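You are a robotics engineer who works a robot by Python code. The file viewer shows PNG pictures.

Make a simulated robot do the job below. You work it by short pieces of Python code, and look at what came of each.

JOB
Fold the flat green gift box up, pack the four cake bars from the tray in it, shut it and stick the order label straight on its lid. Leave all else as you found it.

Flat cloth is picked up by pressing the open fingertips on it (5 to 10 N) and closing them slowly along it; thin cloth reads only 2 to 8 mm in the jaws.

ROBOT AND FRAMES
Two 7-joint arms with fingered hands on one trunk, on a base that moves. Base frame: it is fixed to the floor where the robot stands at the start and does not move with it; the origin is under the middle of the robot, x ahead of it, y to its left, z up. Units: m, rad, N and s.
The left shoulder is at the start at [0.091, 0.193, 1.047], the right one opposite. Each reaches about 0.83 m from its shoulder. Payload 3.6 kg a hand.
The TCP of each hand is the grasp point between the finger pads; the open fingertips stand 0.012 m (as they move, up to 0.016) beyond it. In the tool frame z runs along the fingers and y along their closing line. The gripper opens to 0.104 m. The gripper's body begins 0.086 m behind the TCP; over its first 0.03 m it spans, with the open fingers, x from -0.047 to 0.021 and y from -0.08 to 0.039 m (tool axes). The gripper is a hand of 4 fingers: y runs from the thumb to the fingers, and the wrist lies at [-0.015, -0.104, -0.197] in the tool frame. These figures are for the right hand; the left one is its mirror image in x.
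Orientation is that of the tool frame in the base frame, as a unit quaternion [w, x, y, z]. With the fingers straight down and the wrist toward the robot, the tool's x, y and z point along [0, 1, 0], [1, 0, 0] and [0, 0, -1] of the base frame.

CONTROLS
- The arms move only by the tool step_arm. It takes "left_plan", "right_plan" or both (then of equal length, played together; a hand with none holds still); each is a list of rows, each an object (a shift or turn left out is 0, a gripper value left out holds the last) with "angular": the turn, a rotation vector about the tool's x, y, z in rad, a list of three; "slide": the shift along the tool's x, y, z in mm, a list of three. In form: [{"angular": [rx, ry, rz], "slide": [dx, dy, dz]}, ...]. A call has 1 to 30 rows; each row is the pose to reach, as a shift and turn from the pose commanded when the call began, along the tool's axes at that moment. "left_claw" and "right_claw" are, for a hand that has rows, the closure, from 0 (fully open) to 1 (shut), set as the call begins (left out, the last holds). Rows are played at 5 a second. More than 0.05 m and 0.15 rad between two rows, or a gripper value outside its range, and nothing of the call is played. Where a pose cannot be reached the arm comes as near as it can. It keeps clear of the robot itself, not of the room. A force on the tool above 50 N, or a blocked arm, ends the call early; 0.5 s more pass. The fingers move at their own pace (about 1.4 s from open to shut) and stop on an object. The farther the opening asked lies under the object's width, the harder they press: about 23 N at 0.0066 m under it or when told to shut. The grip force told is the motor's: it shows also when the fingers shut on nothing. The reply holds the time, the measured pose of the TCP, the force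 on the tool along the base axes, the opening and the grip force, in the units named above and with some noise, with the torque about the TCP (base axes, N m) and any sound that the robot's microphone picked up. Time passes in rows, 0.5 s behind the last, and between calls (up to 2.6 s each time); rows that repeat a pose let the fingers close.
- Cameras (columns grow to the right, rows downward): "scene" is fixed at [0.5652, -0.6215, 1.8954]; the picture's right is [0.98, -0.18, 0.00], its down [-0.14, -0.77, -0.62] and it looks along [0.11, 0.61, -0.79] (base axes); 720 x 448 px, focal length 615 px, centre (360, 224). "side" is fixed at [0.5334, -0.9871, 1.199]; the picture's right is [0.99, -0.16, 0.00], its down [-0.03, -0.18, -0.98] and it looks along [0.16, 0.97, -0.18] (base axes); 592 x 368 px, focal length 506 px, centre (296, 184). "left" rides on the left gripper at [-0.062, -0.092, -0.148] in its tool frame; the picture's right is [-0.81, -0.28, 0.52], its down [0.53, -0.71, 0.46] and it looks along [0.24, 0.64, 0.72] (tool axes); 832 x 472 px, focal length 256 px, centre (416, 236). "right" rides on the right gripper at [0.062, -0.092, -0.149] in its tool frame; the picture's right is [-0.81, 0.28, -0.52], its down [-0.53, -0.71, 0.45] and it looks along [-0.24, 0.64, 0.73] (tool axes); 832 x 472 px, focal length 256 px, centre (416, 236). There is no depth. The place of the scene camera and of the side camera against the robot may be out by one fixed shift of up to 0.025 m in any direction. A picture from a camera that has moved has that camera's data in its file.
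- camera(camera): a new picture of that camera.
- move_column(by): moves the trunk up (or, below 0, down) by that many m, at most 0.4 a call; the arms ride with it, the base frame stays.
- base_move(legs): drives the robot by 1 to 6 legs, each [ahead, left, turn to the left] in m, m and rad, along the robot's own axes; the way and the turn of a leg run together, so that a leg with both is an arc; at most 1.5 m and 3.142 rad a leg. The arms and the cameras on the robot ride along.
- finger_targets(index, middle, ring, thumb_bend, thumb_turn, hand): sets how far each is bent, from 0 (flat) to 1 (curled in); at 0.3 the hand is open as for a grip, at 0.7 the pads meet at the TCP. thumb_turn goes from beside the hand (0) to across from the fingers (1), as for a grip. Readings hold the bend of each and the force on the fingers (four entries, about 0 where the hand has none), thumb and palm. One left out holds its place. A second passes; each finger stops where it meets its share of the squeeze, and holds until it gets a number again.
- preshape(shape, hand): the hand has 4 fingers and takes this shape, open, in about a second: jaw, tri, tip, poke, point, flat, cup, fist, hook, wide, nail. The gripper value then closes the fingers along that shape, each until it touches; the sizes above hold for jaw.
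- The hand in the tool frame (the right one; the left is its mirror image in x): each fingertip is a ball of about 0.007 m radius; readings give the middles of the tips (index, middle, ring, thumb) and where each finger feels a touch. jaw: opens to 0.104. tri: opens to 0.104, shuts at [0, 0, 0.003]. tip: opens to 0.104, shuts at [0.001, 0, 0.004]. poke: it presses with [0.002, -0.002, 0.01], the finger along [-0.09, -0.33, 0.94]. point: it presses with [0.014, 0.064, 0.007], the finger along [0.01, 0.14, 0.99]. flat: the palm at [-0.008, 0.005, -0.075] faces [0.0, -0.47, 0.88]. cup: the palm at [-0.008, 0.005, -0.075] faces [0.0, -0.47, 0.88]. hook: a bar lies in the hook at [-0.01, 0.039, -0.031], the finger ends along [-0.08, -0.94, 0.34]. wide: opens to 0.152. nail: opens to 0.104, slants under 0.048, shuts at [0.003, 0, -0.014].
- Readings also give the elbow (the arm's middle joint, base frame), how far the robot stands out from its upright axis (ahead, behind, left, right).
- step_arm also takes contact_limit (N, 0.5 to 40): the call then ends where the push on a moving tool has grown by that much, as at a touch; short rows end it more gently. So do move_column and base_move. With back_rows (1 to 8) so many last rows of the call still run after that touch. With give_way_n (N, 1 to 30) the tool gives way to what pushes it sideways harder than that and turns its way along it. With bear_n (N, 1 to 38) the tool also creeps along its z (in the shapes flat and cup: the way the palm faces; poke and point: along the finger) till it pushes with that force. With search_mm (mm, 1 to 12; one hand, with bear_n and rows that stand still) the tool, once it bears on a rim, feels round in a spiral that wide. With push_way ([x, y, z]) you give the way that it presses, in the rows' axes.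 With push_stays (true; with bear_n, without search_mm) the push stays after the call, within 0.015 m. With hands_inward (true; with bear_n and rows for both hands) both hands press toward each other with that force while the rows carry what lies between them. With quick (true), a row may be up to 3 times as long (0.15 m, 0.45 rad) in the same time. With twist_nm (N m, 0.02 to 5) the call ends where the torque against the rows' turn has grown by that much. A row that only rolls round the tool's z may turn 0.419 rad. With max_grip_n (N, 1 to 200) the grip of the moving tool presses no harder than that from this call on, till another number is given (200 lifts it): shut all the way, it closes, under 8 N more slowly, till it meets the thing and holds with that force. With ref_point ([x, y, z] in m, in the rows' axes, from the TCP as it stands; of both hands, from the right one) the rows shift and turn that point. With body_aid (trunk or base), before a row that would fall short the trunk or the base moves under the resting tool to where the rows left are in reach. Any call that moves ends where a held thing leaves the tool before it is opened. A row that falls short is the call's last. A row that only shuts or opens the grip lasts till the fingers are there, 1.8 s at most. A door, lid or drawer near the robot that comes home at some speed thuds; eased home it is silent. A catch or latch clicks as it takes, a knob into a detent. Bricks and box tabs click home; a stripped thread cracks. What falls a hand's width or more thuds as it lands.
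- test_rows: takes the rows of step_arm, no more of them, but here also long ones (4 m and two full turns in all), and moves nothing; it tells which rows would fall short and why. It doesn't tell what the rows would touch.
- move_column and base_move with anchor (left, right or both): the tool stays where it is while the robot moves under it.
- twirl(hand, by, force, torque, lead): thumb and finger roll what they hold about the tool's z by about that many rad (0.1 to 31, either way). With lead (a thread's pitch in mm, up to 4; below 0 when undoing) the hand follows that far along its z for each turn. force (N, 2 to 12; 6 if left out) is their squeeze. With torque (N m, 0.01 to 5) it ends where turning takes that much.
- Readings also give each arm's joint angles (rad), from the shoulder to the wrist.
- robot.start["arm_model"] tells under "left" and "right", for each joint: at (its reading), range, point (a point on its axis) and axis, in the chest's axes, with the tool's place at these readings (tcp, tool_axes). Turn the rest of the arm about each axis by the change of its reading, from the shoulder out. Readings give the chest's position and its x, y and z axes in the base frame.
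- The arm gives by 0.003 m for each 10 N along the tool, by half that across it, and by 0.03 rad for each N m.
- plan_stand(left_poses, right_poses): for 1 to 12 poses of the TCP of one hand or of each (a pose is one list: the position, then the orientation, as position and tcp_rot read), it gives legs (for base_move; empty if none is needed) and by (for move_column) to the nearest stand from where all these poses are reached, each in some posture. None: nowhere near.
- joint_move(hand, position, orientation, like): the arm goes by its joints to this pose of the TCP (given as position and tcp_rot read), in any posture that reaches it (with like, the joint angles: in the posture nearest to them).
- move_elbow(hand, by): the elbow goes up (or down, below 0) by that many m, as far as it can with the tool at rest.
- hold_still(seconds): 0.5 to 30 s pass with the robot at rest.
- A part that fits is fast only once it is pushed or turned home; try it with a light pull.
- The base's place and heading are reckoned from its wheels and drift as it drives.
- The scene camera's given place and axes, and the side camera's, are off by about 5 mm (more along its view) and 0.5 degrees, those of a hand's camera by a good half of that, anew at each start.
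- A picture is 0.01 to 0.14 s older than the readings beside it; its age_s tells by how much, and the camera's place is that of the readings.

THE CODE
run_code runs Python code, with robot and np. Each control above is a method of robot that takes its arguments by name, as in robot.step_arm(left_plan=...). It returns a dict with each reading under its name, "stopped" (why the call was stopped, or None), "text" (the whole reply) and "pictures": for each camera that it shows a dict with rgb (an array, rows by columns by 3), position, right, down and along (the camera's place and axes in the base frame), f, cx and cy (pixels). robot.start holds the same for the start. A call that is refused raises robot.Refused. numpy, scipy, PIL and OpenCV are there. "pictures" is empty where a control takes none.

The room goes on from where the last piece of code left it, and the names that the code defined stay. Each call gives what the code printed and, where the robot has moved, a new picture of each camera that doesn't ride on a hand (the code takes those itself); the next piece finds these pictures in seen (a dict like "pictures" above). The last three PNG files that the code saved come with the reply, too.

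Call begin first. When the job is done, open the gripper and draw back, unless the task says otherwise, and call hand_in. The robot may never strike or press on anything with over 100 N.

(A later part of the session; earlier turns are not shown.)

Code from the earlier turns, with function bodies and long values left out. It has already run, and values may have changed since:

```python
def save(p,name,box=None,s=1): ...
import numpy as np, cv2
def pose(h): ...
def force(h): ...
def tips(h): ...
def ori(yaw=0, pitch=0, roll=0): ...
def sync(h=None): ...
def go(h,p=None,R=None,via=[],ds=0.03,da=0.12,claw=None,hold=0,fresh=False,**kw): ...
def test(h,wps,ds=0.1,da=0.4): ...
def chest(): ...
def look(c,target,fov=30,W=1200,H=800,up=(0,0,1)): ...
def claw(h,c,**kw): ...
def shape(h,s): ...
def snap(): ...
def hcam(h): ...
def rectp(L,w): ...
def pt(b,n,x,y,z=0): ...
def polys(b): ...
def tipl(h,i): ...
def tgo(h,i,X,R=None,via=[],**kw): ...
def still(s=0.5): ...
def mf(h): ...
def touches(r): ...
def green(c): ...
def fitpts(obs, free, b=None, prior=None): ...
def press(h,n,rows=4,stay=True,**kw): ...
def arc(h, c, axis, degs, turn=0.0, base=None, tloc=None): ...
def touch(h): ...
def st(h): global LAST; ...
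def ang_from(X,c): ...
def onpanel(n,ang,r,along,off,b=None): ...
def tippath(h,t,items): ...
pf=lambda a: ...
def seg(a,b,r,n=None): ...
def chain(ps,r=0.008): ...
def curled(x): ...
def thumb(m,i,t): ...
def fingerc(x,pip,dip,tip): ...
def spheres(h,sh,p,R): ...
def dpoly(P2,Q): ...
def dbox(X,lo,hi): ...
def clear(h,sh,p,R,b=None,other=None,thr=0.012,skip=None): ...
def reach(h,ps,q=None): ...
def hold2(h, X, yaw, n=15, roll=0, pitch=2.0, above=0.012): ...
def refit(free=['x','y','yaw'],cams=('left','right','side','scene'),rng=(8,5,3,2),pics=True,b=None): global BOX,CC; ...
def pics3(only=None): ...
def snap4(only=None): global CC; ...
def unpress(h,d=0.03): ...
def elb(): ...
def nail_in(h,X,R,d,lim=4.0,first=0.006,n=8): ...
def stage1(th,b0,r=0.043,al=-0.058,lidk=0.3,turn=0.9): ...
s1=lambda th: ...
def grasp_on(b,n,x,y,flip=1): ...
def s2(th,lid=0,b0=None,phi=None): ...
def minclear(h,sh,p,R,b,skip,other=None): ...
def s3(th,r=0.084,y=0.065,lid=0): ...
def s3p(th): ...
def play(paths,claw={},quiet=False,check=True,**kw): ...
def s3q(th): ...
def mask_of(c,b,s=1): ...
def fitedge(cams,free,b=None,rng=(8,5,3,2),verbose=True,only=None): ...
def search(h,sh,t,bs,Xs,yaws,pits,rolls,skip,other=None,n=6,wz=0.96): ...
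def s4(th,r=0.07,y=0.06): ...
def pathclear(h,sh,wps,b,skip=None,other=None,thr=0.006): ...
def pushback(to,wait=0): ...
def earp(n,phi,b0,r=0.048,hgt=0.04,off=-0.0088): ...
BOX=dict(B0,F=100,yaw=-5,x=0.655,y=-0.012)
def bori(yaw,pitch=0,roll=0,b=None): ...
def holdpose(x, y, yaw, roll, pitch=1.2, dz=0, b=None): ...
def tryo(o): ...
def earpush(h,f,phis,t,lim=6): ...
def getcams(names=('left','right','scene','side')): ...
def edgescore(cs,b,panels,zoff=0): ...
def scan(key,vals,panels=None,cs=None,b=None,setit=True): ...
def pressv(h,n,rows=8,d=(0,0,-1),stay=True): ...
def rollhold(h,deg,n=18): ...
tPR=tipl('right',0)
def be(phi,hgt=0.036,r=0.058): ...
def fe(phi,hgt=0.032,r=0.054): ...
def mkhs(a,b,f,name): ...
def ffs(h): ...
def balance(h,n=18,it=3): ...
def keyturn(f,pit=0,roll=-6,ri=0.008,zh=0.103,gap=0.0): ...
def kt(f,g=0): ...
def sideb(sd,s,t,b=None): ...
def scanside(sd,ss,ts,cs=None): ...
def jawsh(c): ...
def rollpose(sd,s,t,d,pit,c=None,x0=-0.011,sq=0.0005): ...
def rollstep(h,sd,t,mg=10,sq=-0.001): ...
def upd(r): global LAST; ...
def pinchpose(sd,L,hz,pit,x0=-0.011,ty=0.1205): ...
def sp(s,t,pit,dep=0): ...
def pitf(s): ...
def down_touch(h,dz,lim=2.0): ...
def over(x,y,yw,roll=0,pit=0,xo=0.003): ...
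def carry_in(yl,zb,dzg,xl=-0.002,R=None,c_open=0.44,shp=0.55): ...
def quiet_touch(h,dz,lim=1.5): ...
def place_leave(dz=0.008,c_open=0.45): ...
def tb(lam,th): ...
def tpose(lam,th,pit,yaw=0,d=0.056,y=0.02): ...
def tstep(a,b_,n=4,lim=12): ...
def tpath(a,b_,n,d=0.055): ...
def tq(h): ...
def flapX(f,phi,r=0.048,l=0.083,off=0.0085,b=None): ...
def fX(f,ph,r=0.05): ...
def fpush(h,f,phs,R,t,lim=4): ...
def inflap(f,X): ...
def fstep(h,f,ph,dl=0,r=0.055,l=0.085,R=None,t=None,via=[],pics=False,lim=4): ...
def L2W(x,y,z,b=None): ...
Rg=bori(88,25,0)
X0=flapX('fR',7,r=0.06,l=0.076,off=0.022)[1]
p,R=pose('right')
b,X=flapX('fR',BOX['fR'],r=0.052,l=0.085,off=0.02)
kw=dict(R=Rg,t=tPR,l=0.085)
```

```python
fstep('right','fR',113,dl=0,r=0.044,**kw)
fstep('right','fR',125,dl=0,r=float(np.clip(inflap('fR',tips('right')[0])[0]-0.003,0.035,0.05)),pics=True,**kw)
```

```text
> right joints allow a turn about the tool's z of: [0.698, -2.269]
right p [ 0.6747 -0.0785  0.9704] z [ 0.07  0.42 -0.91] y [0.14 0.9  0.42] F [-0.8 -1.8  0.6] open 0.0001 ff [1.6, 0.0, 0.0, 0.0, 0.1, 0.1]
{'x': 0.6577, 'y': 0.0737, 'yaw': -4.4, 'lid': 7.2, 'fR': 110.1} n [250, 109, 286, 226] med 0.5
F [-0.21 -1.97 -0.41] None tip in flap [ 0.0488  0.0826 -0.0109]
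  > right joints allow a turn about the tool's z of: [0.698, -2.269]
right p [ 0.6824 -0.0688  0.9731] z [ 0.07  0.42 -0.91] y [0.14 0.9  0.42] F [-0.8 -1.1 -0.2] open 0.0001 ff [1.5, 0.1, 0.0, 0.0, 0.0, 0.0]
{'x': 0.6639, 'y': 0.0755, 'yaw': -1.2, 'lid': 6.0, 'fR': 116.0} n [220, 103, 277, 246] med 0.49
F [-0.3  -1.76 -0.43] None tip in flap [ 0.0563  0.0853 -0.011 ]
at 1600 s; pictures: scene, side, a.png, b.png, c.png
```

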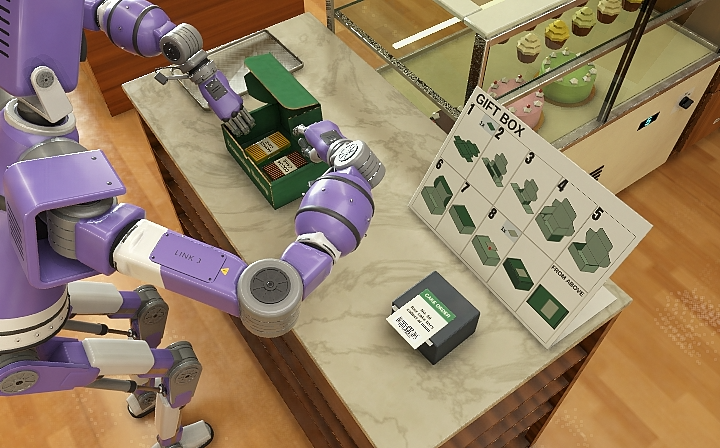

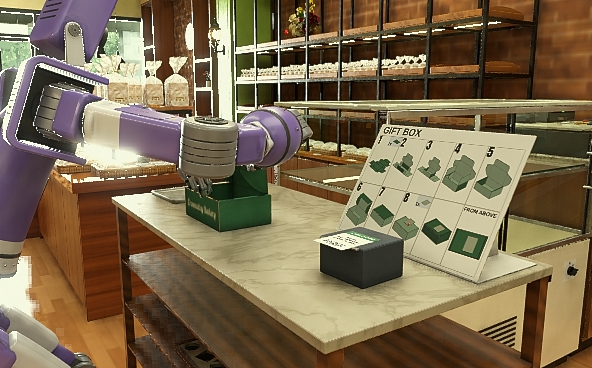

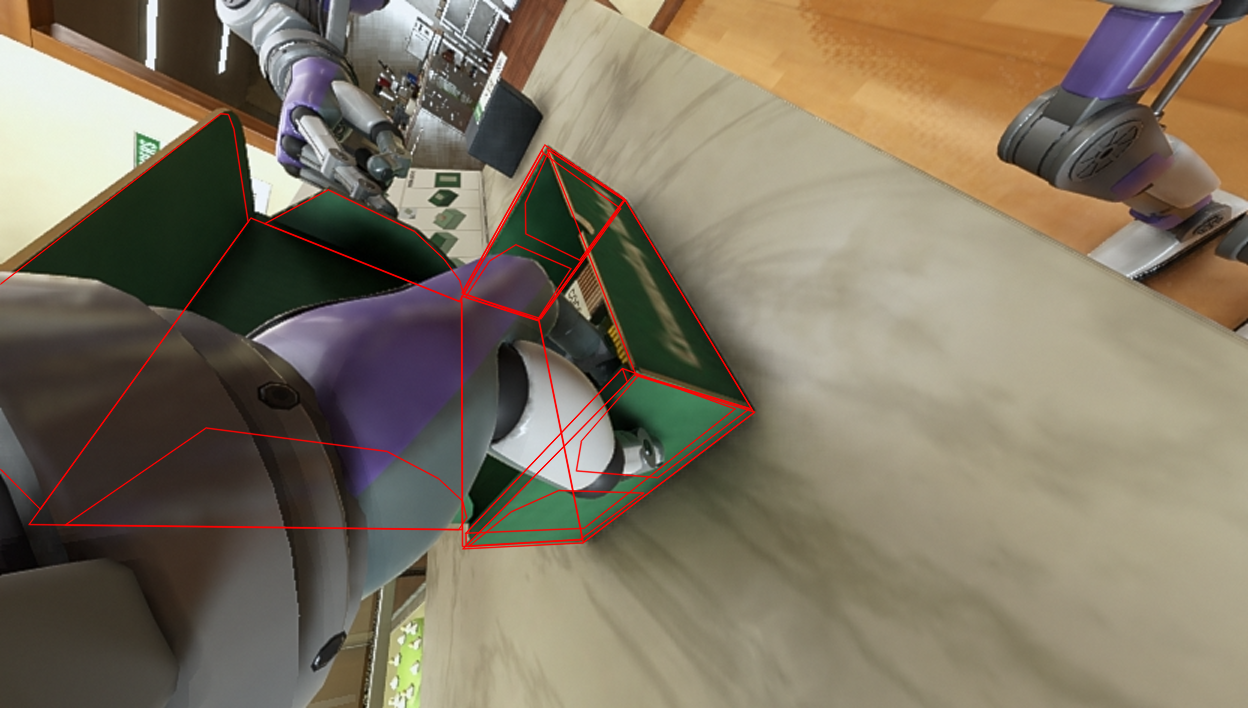

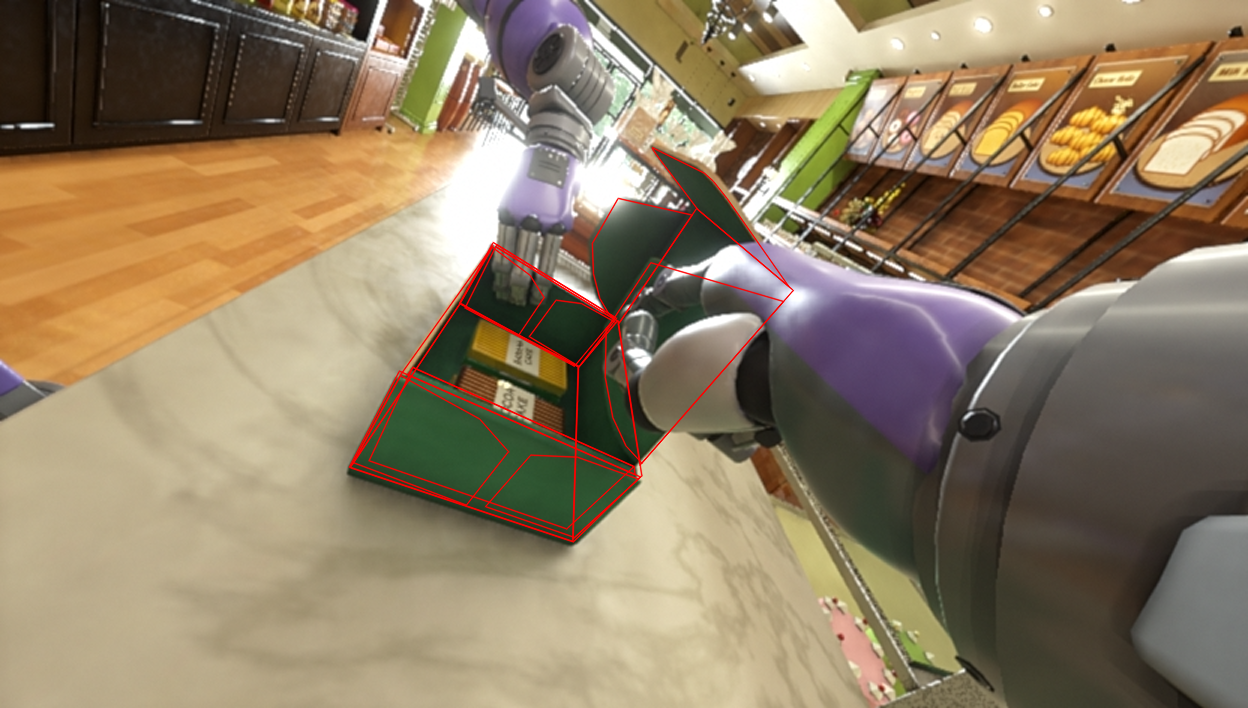

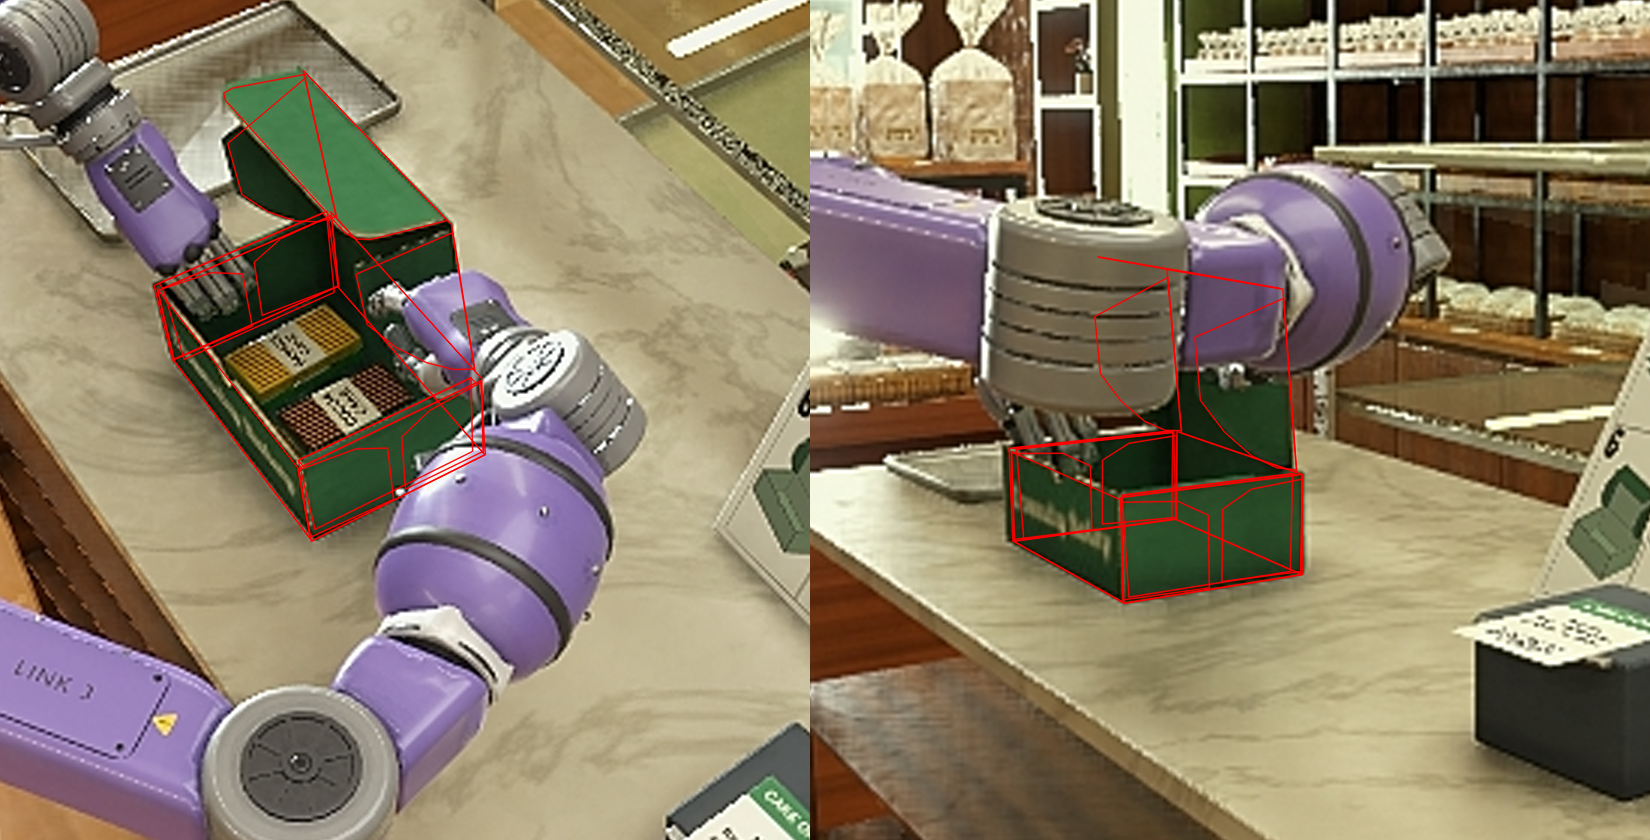

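```python
p,R=pose('right')
go('right',p+np.array([-0.003,-0.045,0.0]),Rg)
BOX.update(fR=86)
refit(['x','y','yaw','lid','fR'],pics=False)
Rg=bori(88,25,0); kw=dict(R=Rg,t=tPR,l=0.085)
b,X=flapX('fR',BOX['fR'],r=0.036,l=0.085,off=0.02)
go('right',X-Rg@tPR,Rg,contact_limit=2)
fstep('right','fR',106,dl=0,r=0.036,**kw)
fstep('right','fR',118,dl=0,r=0.040,**kw)
```

```text
> right joints allow a turn about the tool's z of: [0.698, -2.269]
right p [ 0.6808 -0.1142  0.9733] z [ 0.07  0.42 -0.91] y [0.14 0.89 0.42] F [ 0.3  0.1 -0.9] open 0.096 ff [0.1, 0.1, 0.0, 0.0, 0.0, 0.0]
{'x': 0.6643, 'y': 0.0753, 'yaw': -0.9, 'lid': 5.2, 'fR': 67.3} n [219, 148, 278, 287] med 0.5
  > right joints allow a turn about the tool's z of: [4.363, -1.745]
right p [ 0.7193 -0.1167  0.9746] z [ 0.02  0.42 -0.91] y [0.05 0.9  0.42] F [-0.5  0.8  0.6] open 0.0002 ff [0.1, 0.1, 0.0, 0.1, 0.0, 0.0]
  > right joints allow a turn about the tool's z of: [0.873, -1.92]
right p [ 0.7085 -0.0814  0.9728] z [ 0.02  0.43 -0.9 ] y [0.05 0.9  0.43] F [-0.2 -3.5 -0.6] open 0.096 ff [1.9, 0.0, 0.0, 0.0, 0.0, 0.1]
{'x': 0.6648, 'y': 0.0753, 'yaw': -0.8, 'lid': 7.8, 'fR': 109.7} n [235, 174, 262, 289] med 0.47
F [-0.25 -1.94  0.38] None tip in flap [ 0.0319  0.0845 -0.0109]
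  > right joints allow a turn about the tool's z of: [0.873, -1.92]
right p [ 0.7024 -0.0734  0.9703] z [ 0.02  0.43 -0.9 ] y [0.05 0.9  0.43] F [-0.4 -1.4 -0.2] open 0.0001 ff [1.6, 0.0, 0.0, 0.0, 0.1, 0.0]
{'x': 0.6654, 'y': 0.075, 'yaw': -0.7, 'lid': 6.2, 'fR': 118.9} n [239, 152, 275, 285] med 0.42
F [-0.13 -1.83 -0.38] None tip in flap [ 0.0427  0.0825 -0.0126]
at 1607 s; pictures: scene, side
```

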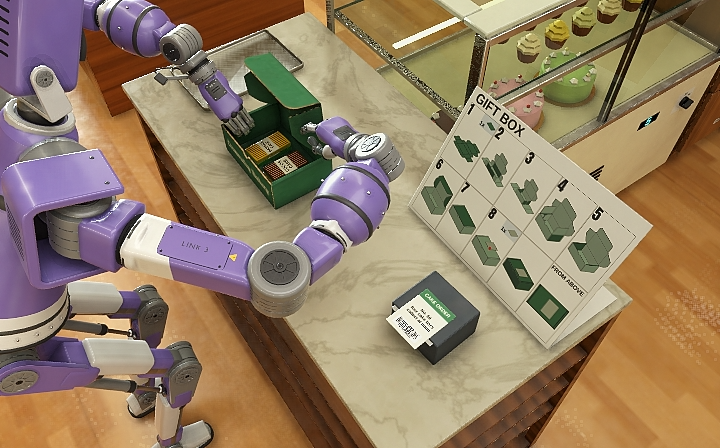

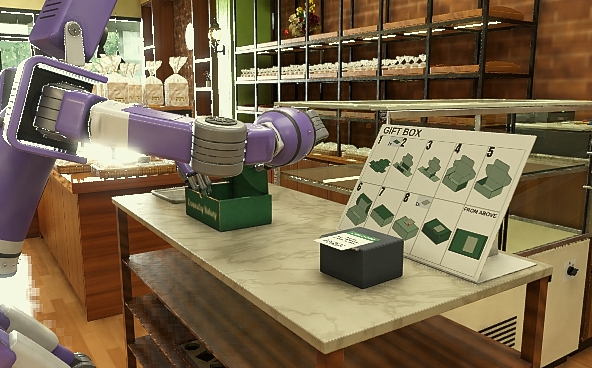

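```python
fstep('right','fR',125,dl=0,r=0.046,**kw)
p,R=pose('right')
go('right',p+np.array([-0.005,-0.06,0]),Rg)
BOX.update(fR=90)
w=[(np.array([0.665,-0.125,1.01]),ori(55,10)),(np.array([0.655,-0.079,1.03]),ori(4,0))]
print(pathclear('right','point',[pose('right')]+w,BOX,thr=0.025))
go('right',*w[-1],via=w[:-1])
refit(['x','y','yaw','lid','fR','tuck'],pics=True)
c=hcam('right'); save(look(c,pt(BOX,'fR',0.02,0.06,0),50),'a.png'); print(c['position'],pt(BOX,'fR',0,0.06,0))
```

```text
> right joints allow a turn about the tool's z of: [0.873, -2.094]
right p [ 0.7043 -0.0645  0.9729] z [ 0.02  0.42 -0.91] y [0.05 0.9  0.43] F [-0.5 -1.  -0.3] open 0.0959 ff [1.7, 0.0, 0.0, 0.0, 0.0, 0.0]
{'x': 0.669, 'y': 0.0753, 'yaw': 0.8, 'lid': 5.5, 'fR': 122.6} n [212, 154, 260, 268] med 0.42
F [-0.37 -1.25 -0.28] None tip in flap [ 0.05    0.0847 -0.011 ]
  > right joints allow a turn about the tool's z of: [4.014, -1.745]
right p [ 0.6997 -0.1259  0.9712] z [ 0.02  0.43 -0.9 ] y [0.05 0.9  0.43] F [-0.5  0.9  0.1] open 0.0959 ff [0.1, 0.0, 0.1, 0.0, 0.0, 0.0]
{}
  > right joints allow a turn about the tool's z of: [2.443, -3.84]
right p [ 0.6551 -0.0792  1.0291] z [ 0. -0. -1.] y [1.   0.06 0.  ] F [-0.1 -0.6  0.3] open 0.0 ff [0.0, 0.0, 0.0, 0.0, 0.0, 0.1]
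{'x': 0.669, 'y': 0.075, 'yaw': 0.8, 'lid': 5.4, 'fR': 88.3, 'tuck': 73.7} n [231, 178, 321, 167] med 0.6
[ 0.5625 -0.0254  1.1678] [ 0.7428 -0.0241  0.9783]
at 1613 s; pictures: scene, side, b.png, c.png, a.png
```

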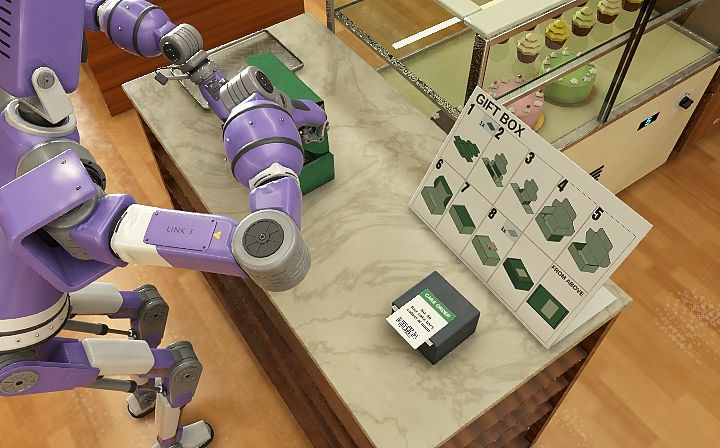

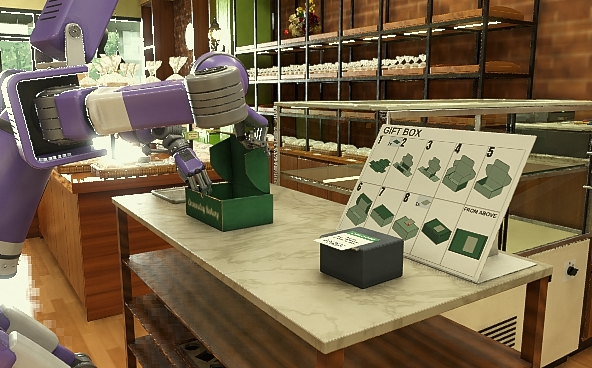

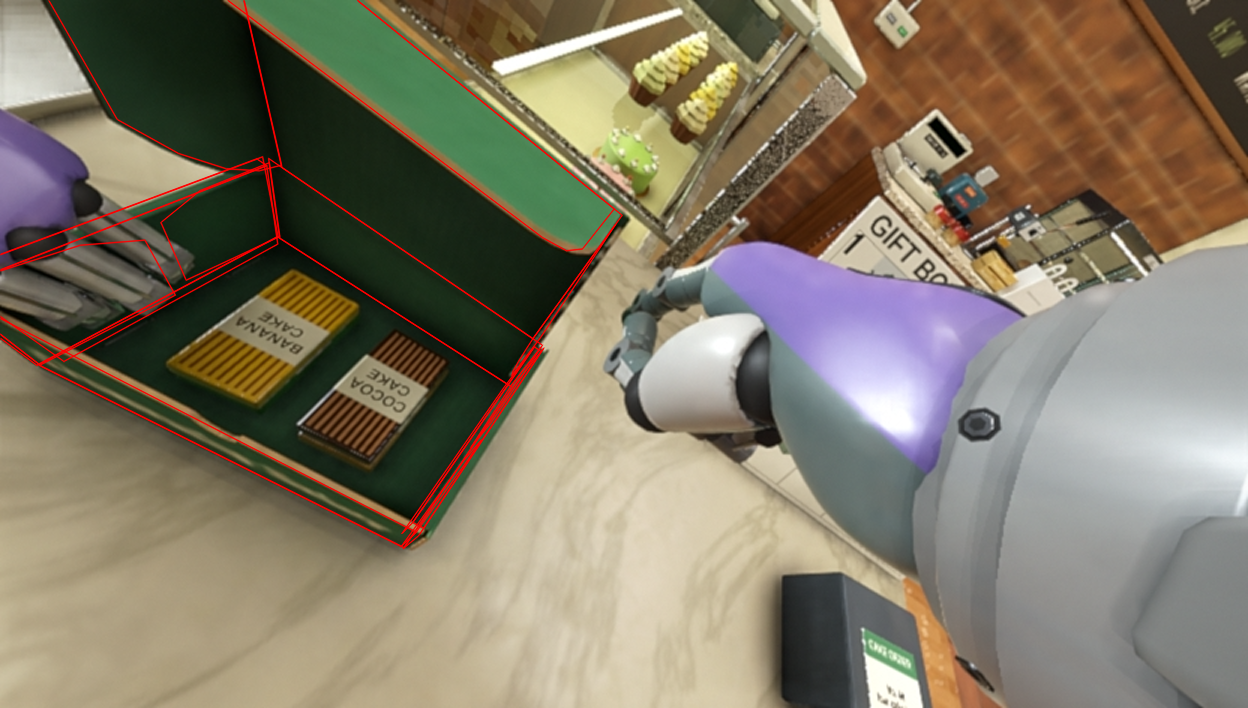

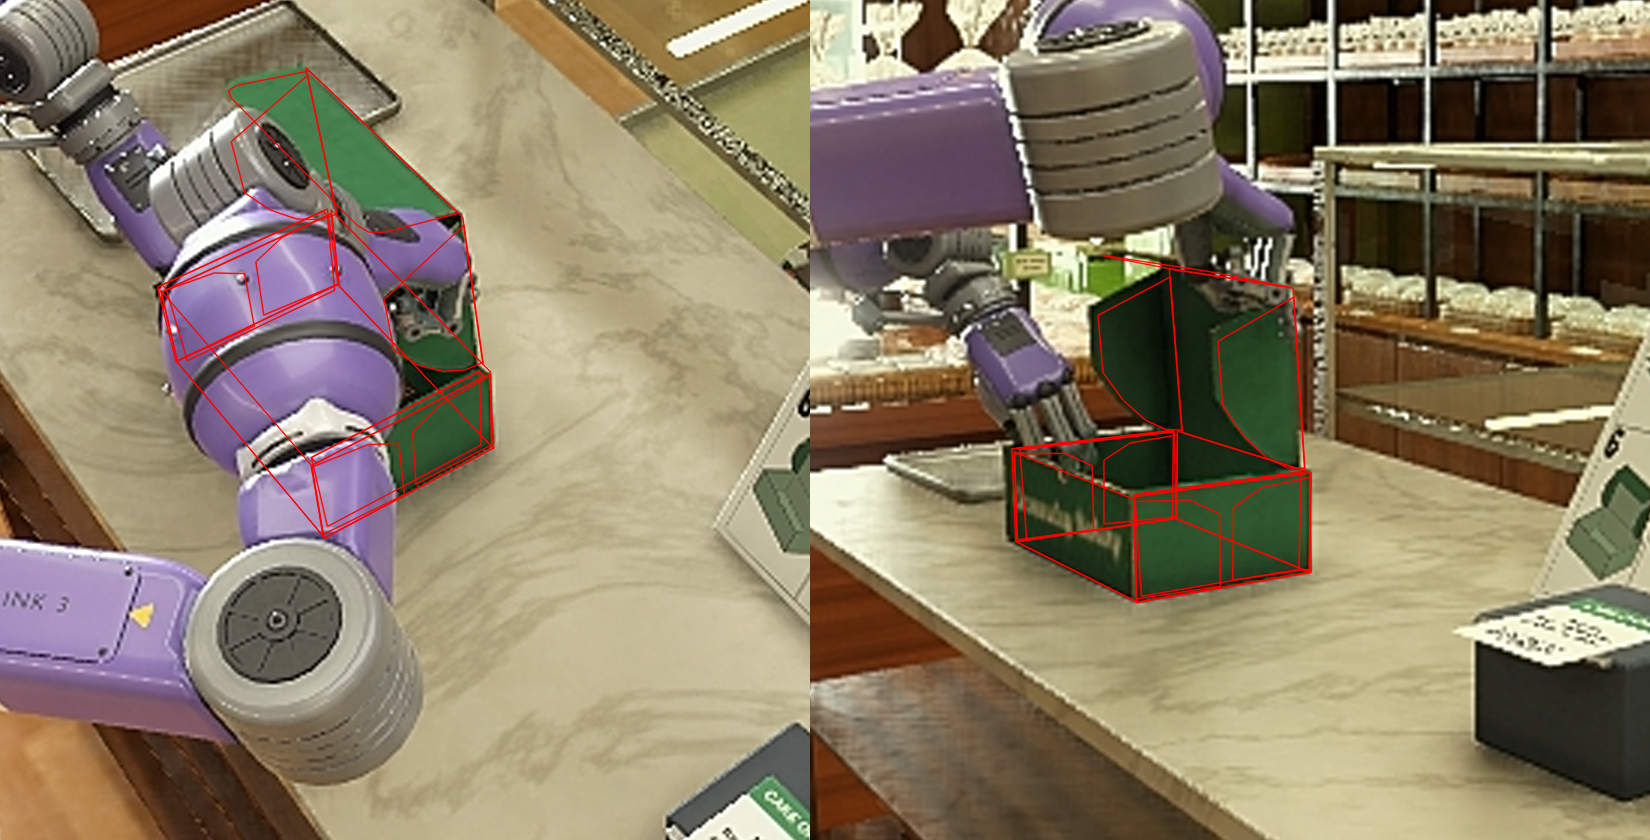

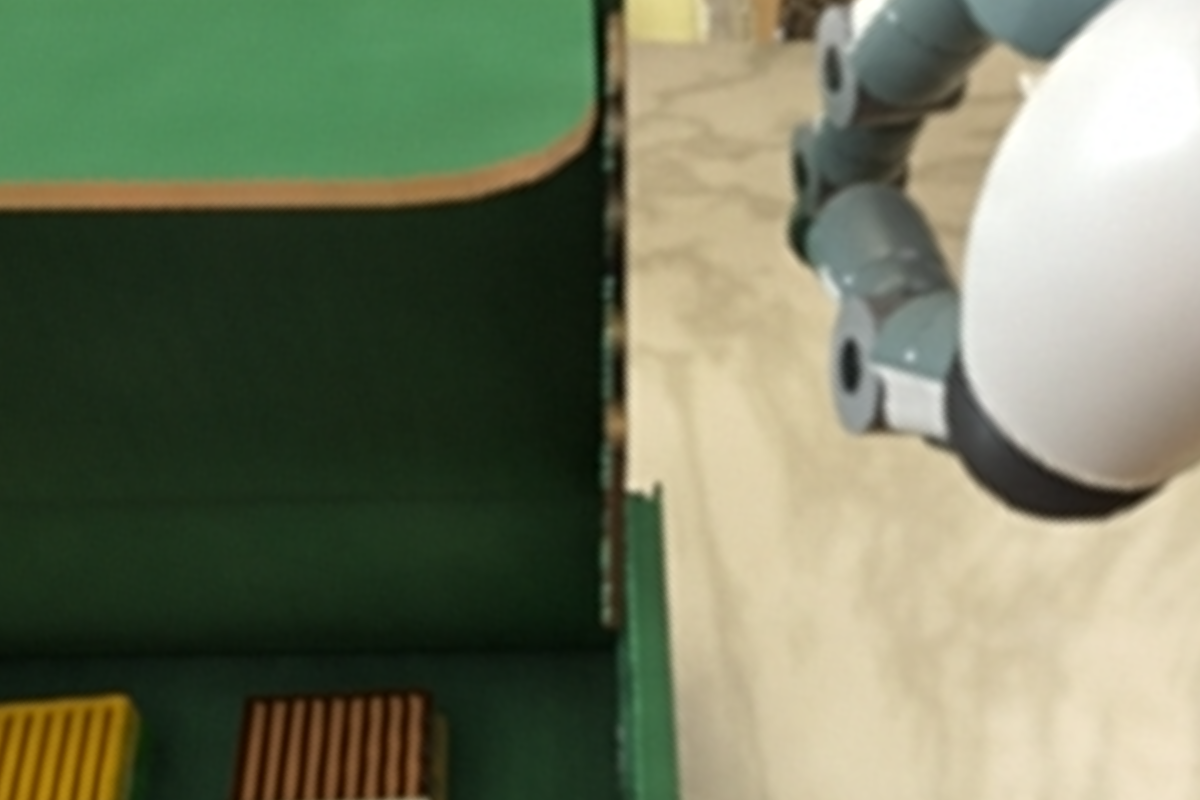

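```python
BOX.update(fR=90,fL=89.5)
go('right',np.array([0.62,-0.16,1.04]),ori(50,5))
claw('left',0.62,max_grip_n=200); sync(); st('left')
p,R=pose('left')
w=[(p-R[:,2]*0.055,R),(p-R[:,2]*0.09+np.array([0,0.03,0]),R),(np.array([0.62,0.25,1.08]),ori(-45,0))]
jawsh(0.62); print(pathclear('left','jawc',[(p,R)]+w,BOX,thr=0.012))
go('left',*w[-1],via=w[:-1])
r=robot.base_move(legs=[[-0.07,0,0]]); upd(r); sync()
print(r['stopped'],chest()[0]); elb()
refit(['x','y','yaw','lid','tuck'],pics=True)
```

```text
> right joints allow a turn about the tool's z of: [3.142, -2.967]
right p [ 0.6223 -0.1605  1.0389] z [ 0.06  0.07 -1.  ] y [0.64 0.76 0.09] F [-0.4 -0.1  0.4] open 0.0 ff [0.0, 0.0, 0.1, 0.0, 0.0, 0.0]
left F [-0.26 -0.04 -0.07] idx [0.6247 0.1565 0.8755] thb [0.6301 0.2121 0.8786] ff [0.0, 0.0, 0.0, 0.0, 0.1, 0.0] None []
{'F': (5, [-6, 27, -46]), 'rL': (8, [-6, 23, -9]), 'iL': (8, [-6, 23, -9])}
  > left joints allow a turn about the tool's z of: [3.142, -2.967]
left p [0.6204 0.2487 1.0794] z [ 0.   -0.01 -1.  ] y [ 0.71 -0.71  0.01] F [ 0.1 -0.4  0.4] open 0.0386 ff [0.1, 0.1, 0.1, 0.0, 0.1, 0.0]
None [0.1559 0.0749 1.1587]
elbows [0.314 0.548 1.184] [ 0.252 -0.422  1.159]
{'x': 0.6685, 'y': 0.0758, 'yaw': 0.7, 'lid': 5.3, 'tuck': 70.8} n [282, 277, 384, 303] med 0.5
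at 1621 s; pictures: scene, side, a.png, b.png, c.png
```

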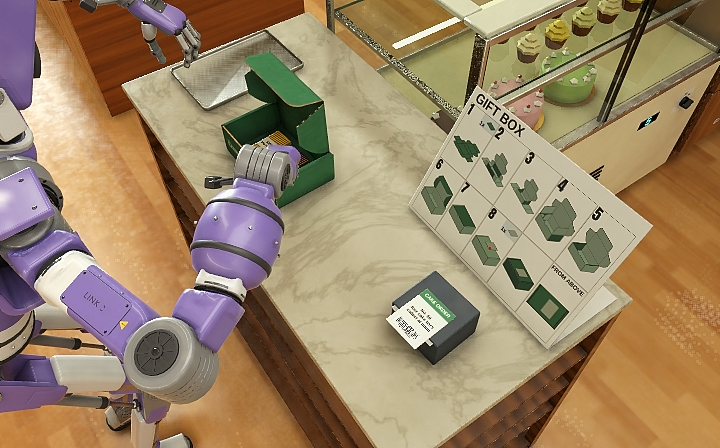

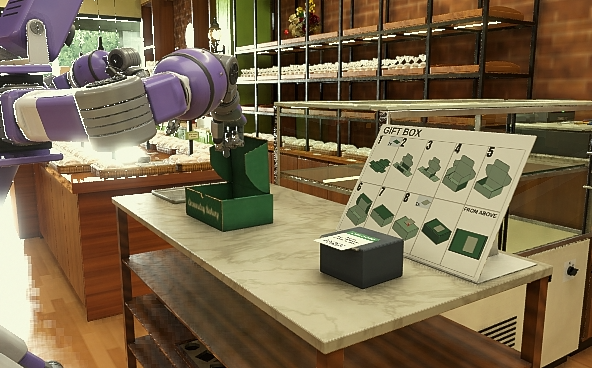

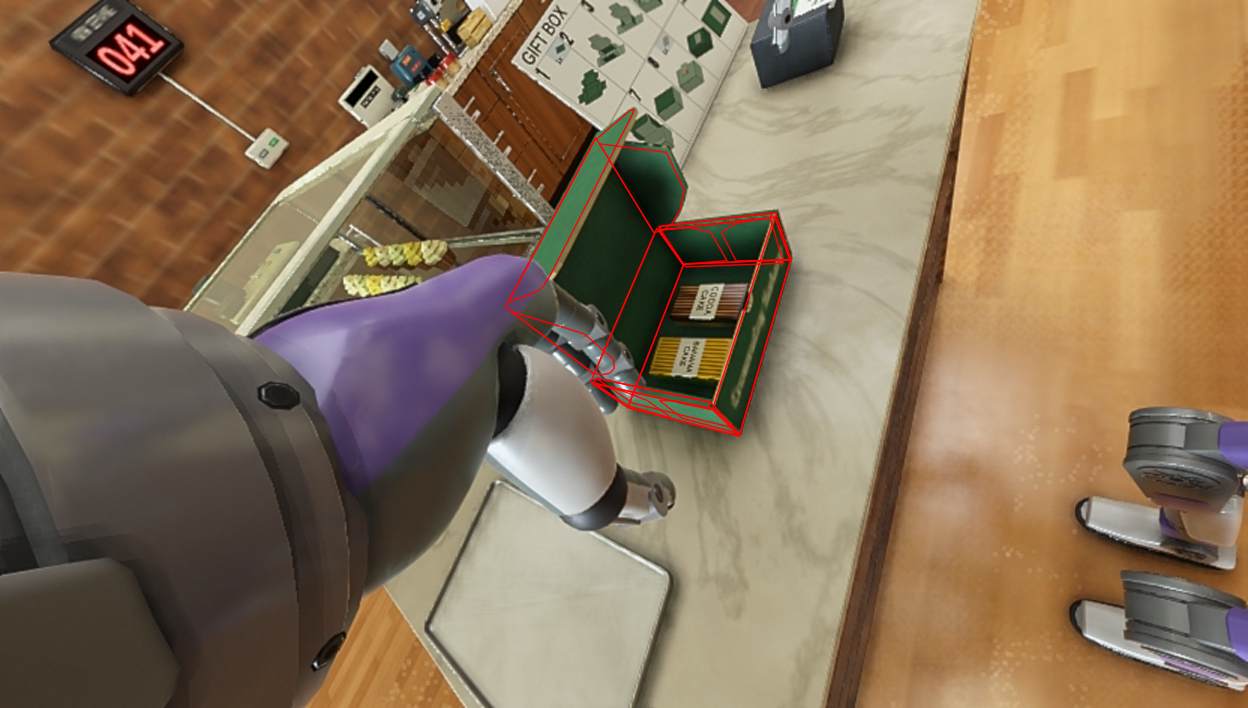

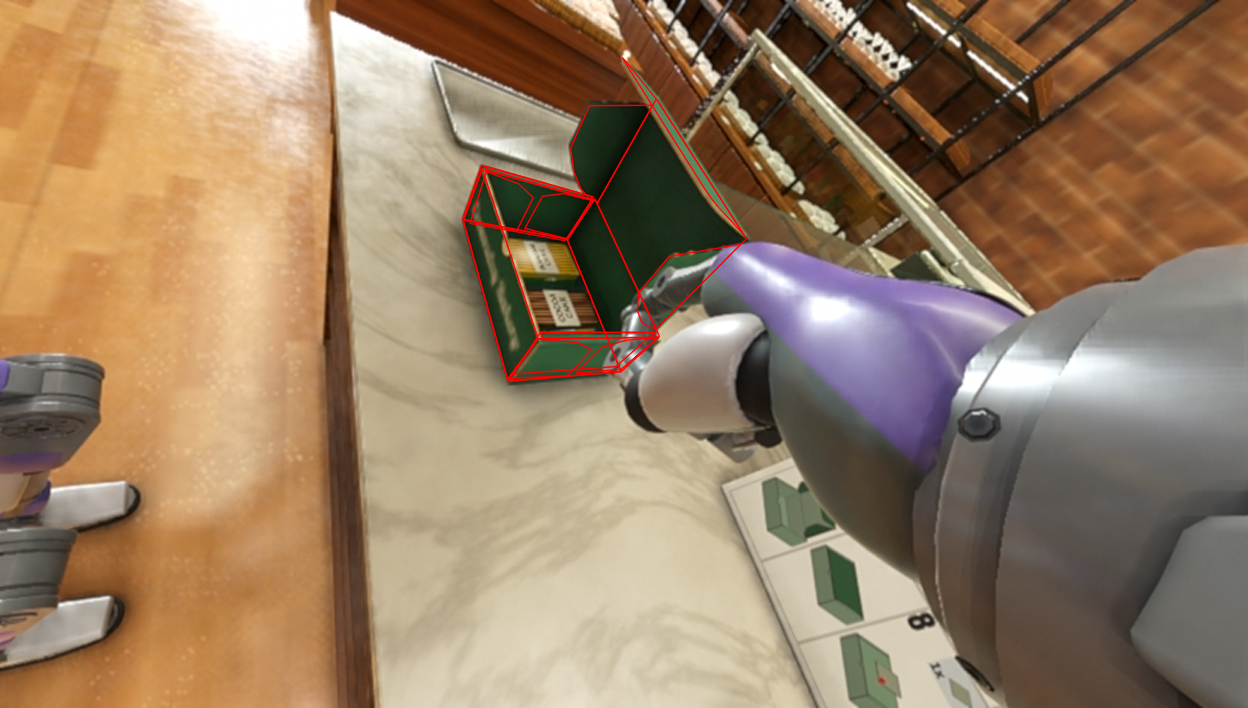

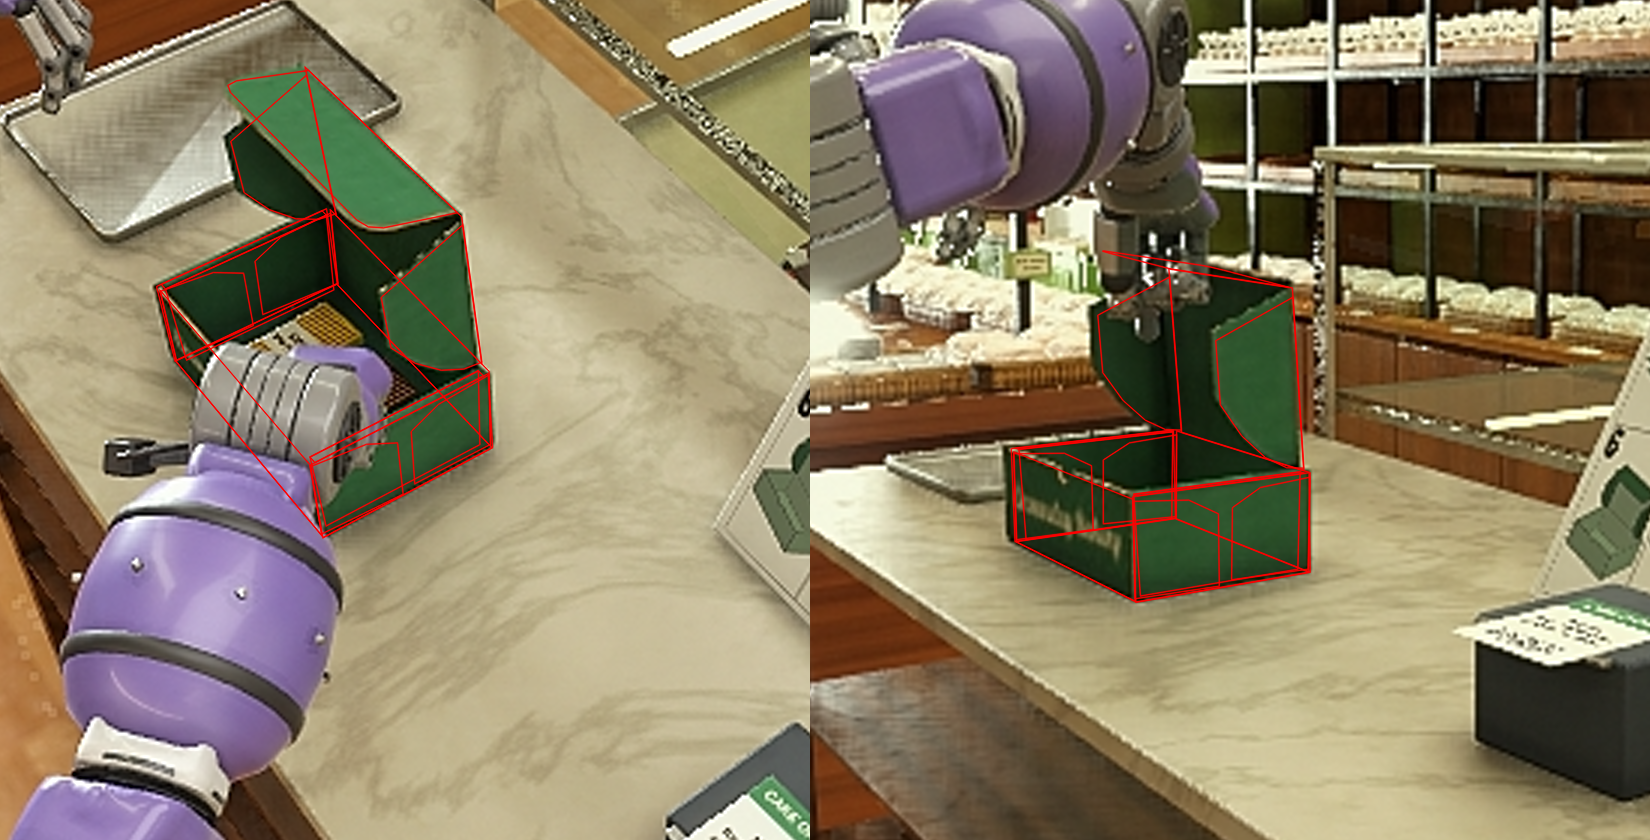

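```python
BOX.update(tuck=72)
claw('left',0.48); 
tT=tipl('left',3); tI=tipl('left',0); tM=tipl('left',1); print(tT,tI,tM)
from scipy.optimize import brentq
def inpan(n,X,b=None):
    b=BOX if b is None else b
    o=pt(b,n,0,0,0); return np.array([(X-o)@(pt(b,n,*e)-o) for e in [(1,0,0),(0,1,0),(0,0,1)]])
def cal(lam,th,d=0.05,pmin=-10,off=0.009,y=0.0,gap=0.0):
    b=dict(BOX,lid=lam,tuck=th); X=pt(b,'tuck',d,y,-off)
    def f(P):
        R=bori(0,P); return -inpan('lid',X+R@(tI-tT),b)[2]-0.009-gap
    P=max(brentq(f,lam-70,lam+10),pmin); R=bori(0,P)
    return b,X-R@tT,R,P
CP=[(5,72),(12,82),(22,86),(35,88),(46,90),(52,92),(57,102),(63,103),(68,103)]
jawsh(0.48); w=[]
for t in CP:
    b,p,R,P=cal(*t); w.append((p,R))
    wr=p+R@np.array([0.015,-0.104,-0.197])
    print(t,round(P,1),np.round(p,3),'lf',np.round(inpan('lid',p+R@tI,b)[0],3),'tip',np.round(pt(b,'tuck',0.07,0,0),4),'wr',round(np.linalg.norm(wr-chest()[0]-np.array([0.018,0.193,-0.01])),3),clear('left','jawc',p,R,b,thr=0.008))
pre=(w[0][0]+np.array([0,0,0.04]),w[0][1])
print(test('left',[(np.array([0.62,0.16,1.16]),ori(-20,0)),pre]+w))
print(pt(BOX,'F',0.0755,0,0))
```

```text
[-0.0003 -0.0353  0.0035] [-0.0061  0.0346  0.0038] [0.0109 0.0337 0.0041]
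(5, 72) -10 [0.726 0.077 1.078] lf 0.149 tip [0.6694 0.0758 1.0773] wr 0.534 {'tuck': (2, [0, -34, 2])}
(12, 82) -10 [0.705 0.077 1.062] lf 0.133 tip [0.65   0.0756 1.0547] wr 0.511 {'lid': (7, [11, 33, 4]), 'tuck': (1, [0, -34, 2])}
(22, 86) -10 [0.681 0.076 1.043] lf 0.118 tip [0.629  0.0753 1.0315] wr 0.485 {'lid': (1, [11, 33, 4]), 'tuck': (1, [0, -34, 2])}
(35, 88) 0.4 [0.655 0.076 1.022] lf 0.114 tip [0.6077 0.0751 1.0005] wr 0.422 {'lid': (-1, [11, 33, 4]), 'tuck': (0, [0, -34, 2])}
(46, 90) 11.9 [0.638 0.076 1.002] lf 0.113 tip [0.5963 0.0749 0.9711] wr 0.369 {'lid': (-1, [11, 33, 4]), 'tuck': (0, [0, -34, 2])}
(52, 92) 18.3 [0.631 0.076 0.989] lf 0.111 tip [0.5935 0.0749 0.9537] wr 0.346 {'lid': (-1, [11, 33, 4]), 'tuck': (0, [0, -34, 2])}
(57, 102) 24.1 [0.632 0.076 0.974] lf 0.103 tip [0.6018 0.075  0.9347] wr 0.336 {'lid': (-1, [11, 33, 4]), 'tuck': (0, [0, -34, 2])}
(63, 103) 30.1 [0.628 0.076 0.962] lf 0.102 tip [0.602  0.075  0.9193] wr 0.327 {'lid': (-1, [11, 33, 4]), 'tuck': (0, [0, -34, 2])}
(68, 103) 35.1 [0.624 0.076 0.951] lf 0.102 tip [0.6025 0.075  0.9069] wr 0.324 {'F': (5, [0, -34, 2]), 'lid': (-1, [11, 33, 4]), 'tuck': (0, [0, -34, 2])}
every row is in reach
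left fingertips at the last pose, as now bent (base frame): [[0.547, 0.382, 0.967], [0.539, 0.397, 0.967], [0.53, 0.411, 0.971], [0.492, 0.363, 0.929]]
[0.5957 0.0749 0.9165]
at 1622 s; pictures: scene, side
```

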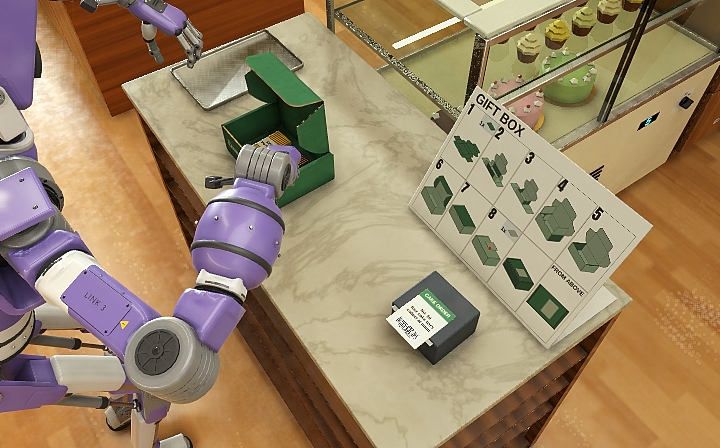

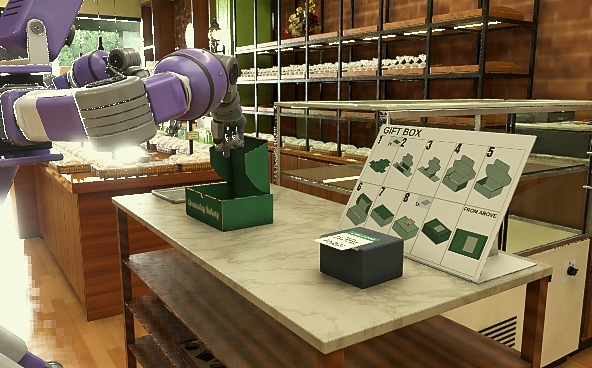

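```python
shape('right','jaw')
go('right',np.array([0.68,-0.17,0.97]),ori(70,20))
go('left',*pre,via=[(np.array([0.62,0.16,1.16]),ori(-20,0))])
go('left',*w[0],ds=0.01,hold=2,contact_limit=1.5); st('left')
def cstep(a,b_,n=3,lim=5,**kw):
    ww=[cal(*(np.array(a)+(np.array(b_)-np.array(a))*k/n),**kw)[1:3] for k in range(1,n+1)]
    go('left',*ww[-1],via=ww[:-1],ds=0.008,da=0.06,hold=2,contact_limit=lim)
    print(b_,'F',np.round(mf('left'),2),ffs('left'),LAST['stopped'])
    BOX.update(lid=b_[0],tuck=b_[1])
cstep(CP[0],CP[1]); cstep(CP[1],CP[2])
refit(['x','y','yaw','lid','tuck'],pics=False)
print(np.round(inpan('tuck',tips('left')[3]),4),np.round(inpan('lid',tips('left')[1]),4))
cstep(CP[2],CP[3])
refit(['x','y','yaw','lid','tuck'],pics=True)
print(np.round(inpan('tuck',tips('left')[3]),4),np.round(inpan('lid',tips('left')[1]),4))
```

```text
> right joints allow a turn about the tool's z of: [4.014, -1.222]
right p [ 0.6787 -0.1698  0.9691] z [ 0.11  0.32 -0.94] y [0.32 0.88 0.34] F [-0.  -0.1  0.2] open 0.1028 ff [0.0, 0.1, 0.0, 0.0, 0.1, 0.1]
  > left joints allow a turn about the tool's z of: [1.222, -0.873]
left p [0.7272 0.0748 1.1179] z [-0.18 -0.   -0.98] y [ 0.98  0.01 -0.18] F [ 0.1  0.6 -0.5] open 0.0517 ff [0.1, 0.0, 0.1, 0.0, 0.1, 0.1]
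  > left joints allow a turn about the tool's z of: [1.396, -0.873]
left p [0.7263 0.0765 1.078 ] z [-0.18  0.   -0.98] y [ 0.98  0.01 -0.18] F [-0.  -0.5  0.5] open 0.0522 ff [0.0, 0.0, 0.0, 0.0, 0.5, 0.0]
left F [-0.12 -0.35  0.35] idx [0.7599 0.0709 1.0681] thb [0.6911 0.0757 1.0809] ff [0.0, 0.0, 0.1, 0.0, 0.1, 0.0] None []
  > left joints allow a turn about the tool's z of: [1.571, -1.222]
left p [0.7057 0.0752 1.0618] z [-0.18  0.   -0.98] y [ 0.98  0.01 -0.18] F [-0.3  0.3  1.8] open 0.0539 ff [0.1, 0.0, 0.0, 0.0, 1.6, 0.0]
(12, 82) F [-0.03 -0.6   1.39] [0.1 0.  0.  0.  1.6 0. ] None
  > left joints allow a turn about the tool's z of: [1.745, -1.396]
left p [0.6817 0.075  1.0412] z [-0.18  0.   -0.98] y [ 0.98  0.01 -0.18] F [1.1 0.5 2. ] open 0.0539 ff [0.1, 0.0, 0.1, 0.0, 1.8, 0.0]
(22, 86) F [0.1  0.26 1.88] [0.1 0.  0.1 0.  1.8 0. ] None
{'x': 0.6688, 'y': 0.0753, 'yaw': 0.9, 'lid': 26.0, 'tuck': 82.4} n [147, 195, 325, 337] med 0.54
[ 0.0402 -0.0007 -0.0086] [ 0.1154  0.0104 -0.018 ]
  > left joints allow a turn about the tool's z of: [2.618, -1.92]
left p [0.6551 0.0735 1.0236] z [-0. -0. -1.] y [ 1.    0.01 -0.  ] F [-0.9 -0.3  1.5] open 0.0544 ff [0.1, 0.0, 0.1, 0.1, 1.8, 0.0]
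(35, 88) F [-0.37  0.21  1.63] [0.1 0.  0.1 0.1 1.8 0. ] None
{'x': 0.6683, 'y': 0.0752, 'yaw': 1.3, 'lid': 34.7, 'tuck': 86.3} n [75, 203, 308, 288] med 0.64
[ 0.0506 -0.0016 -0.0096] [ 0.115   0.0092 -0.0081]
at 1636 s; pictures: scene, side, a.png, b.png, c.png
```

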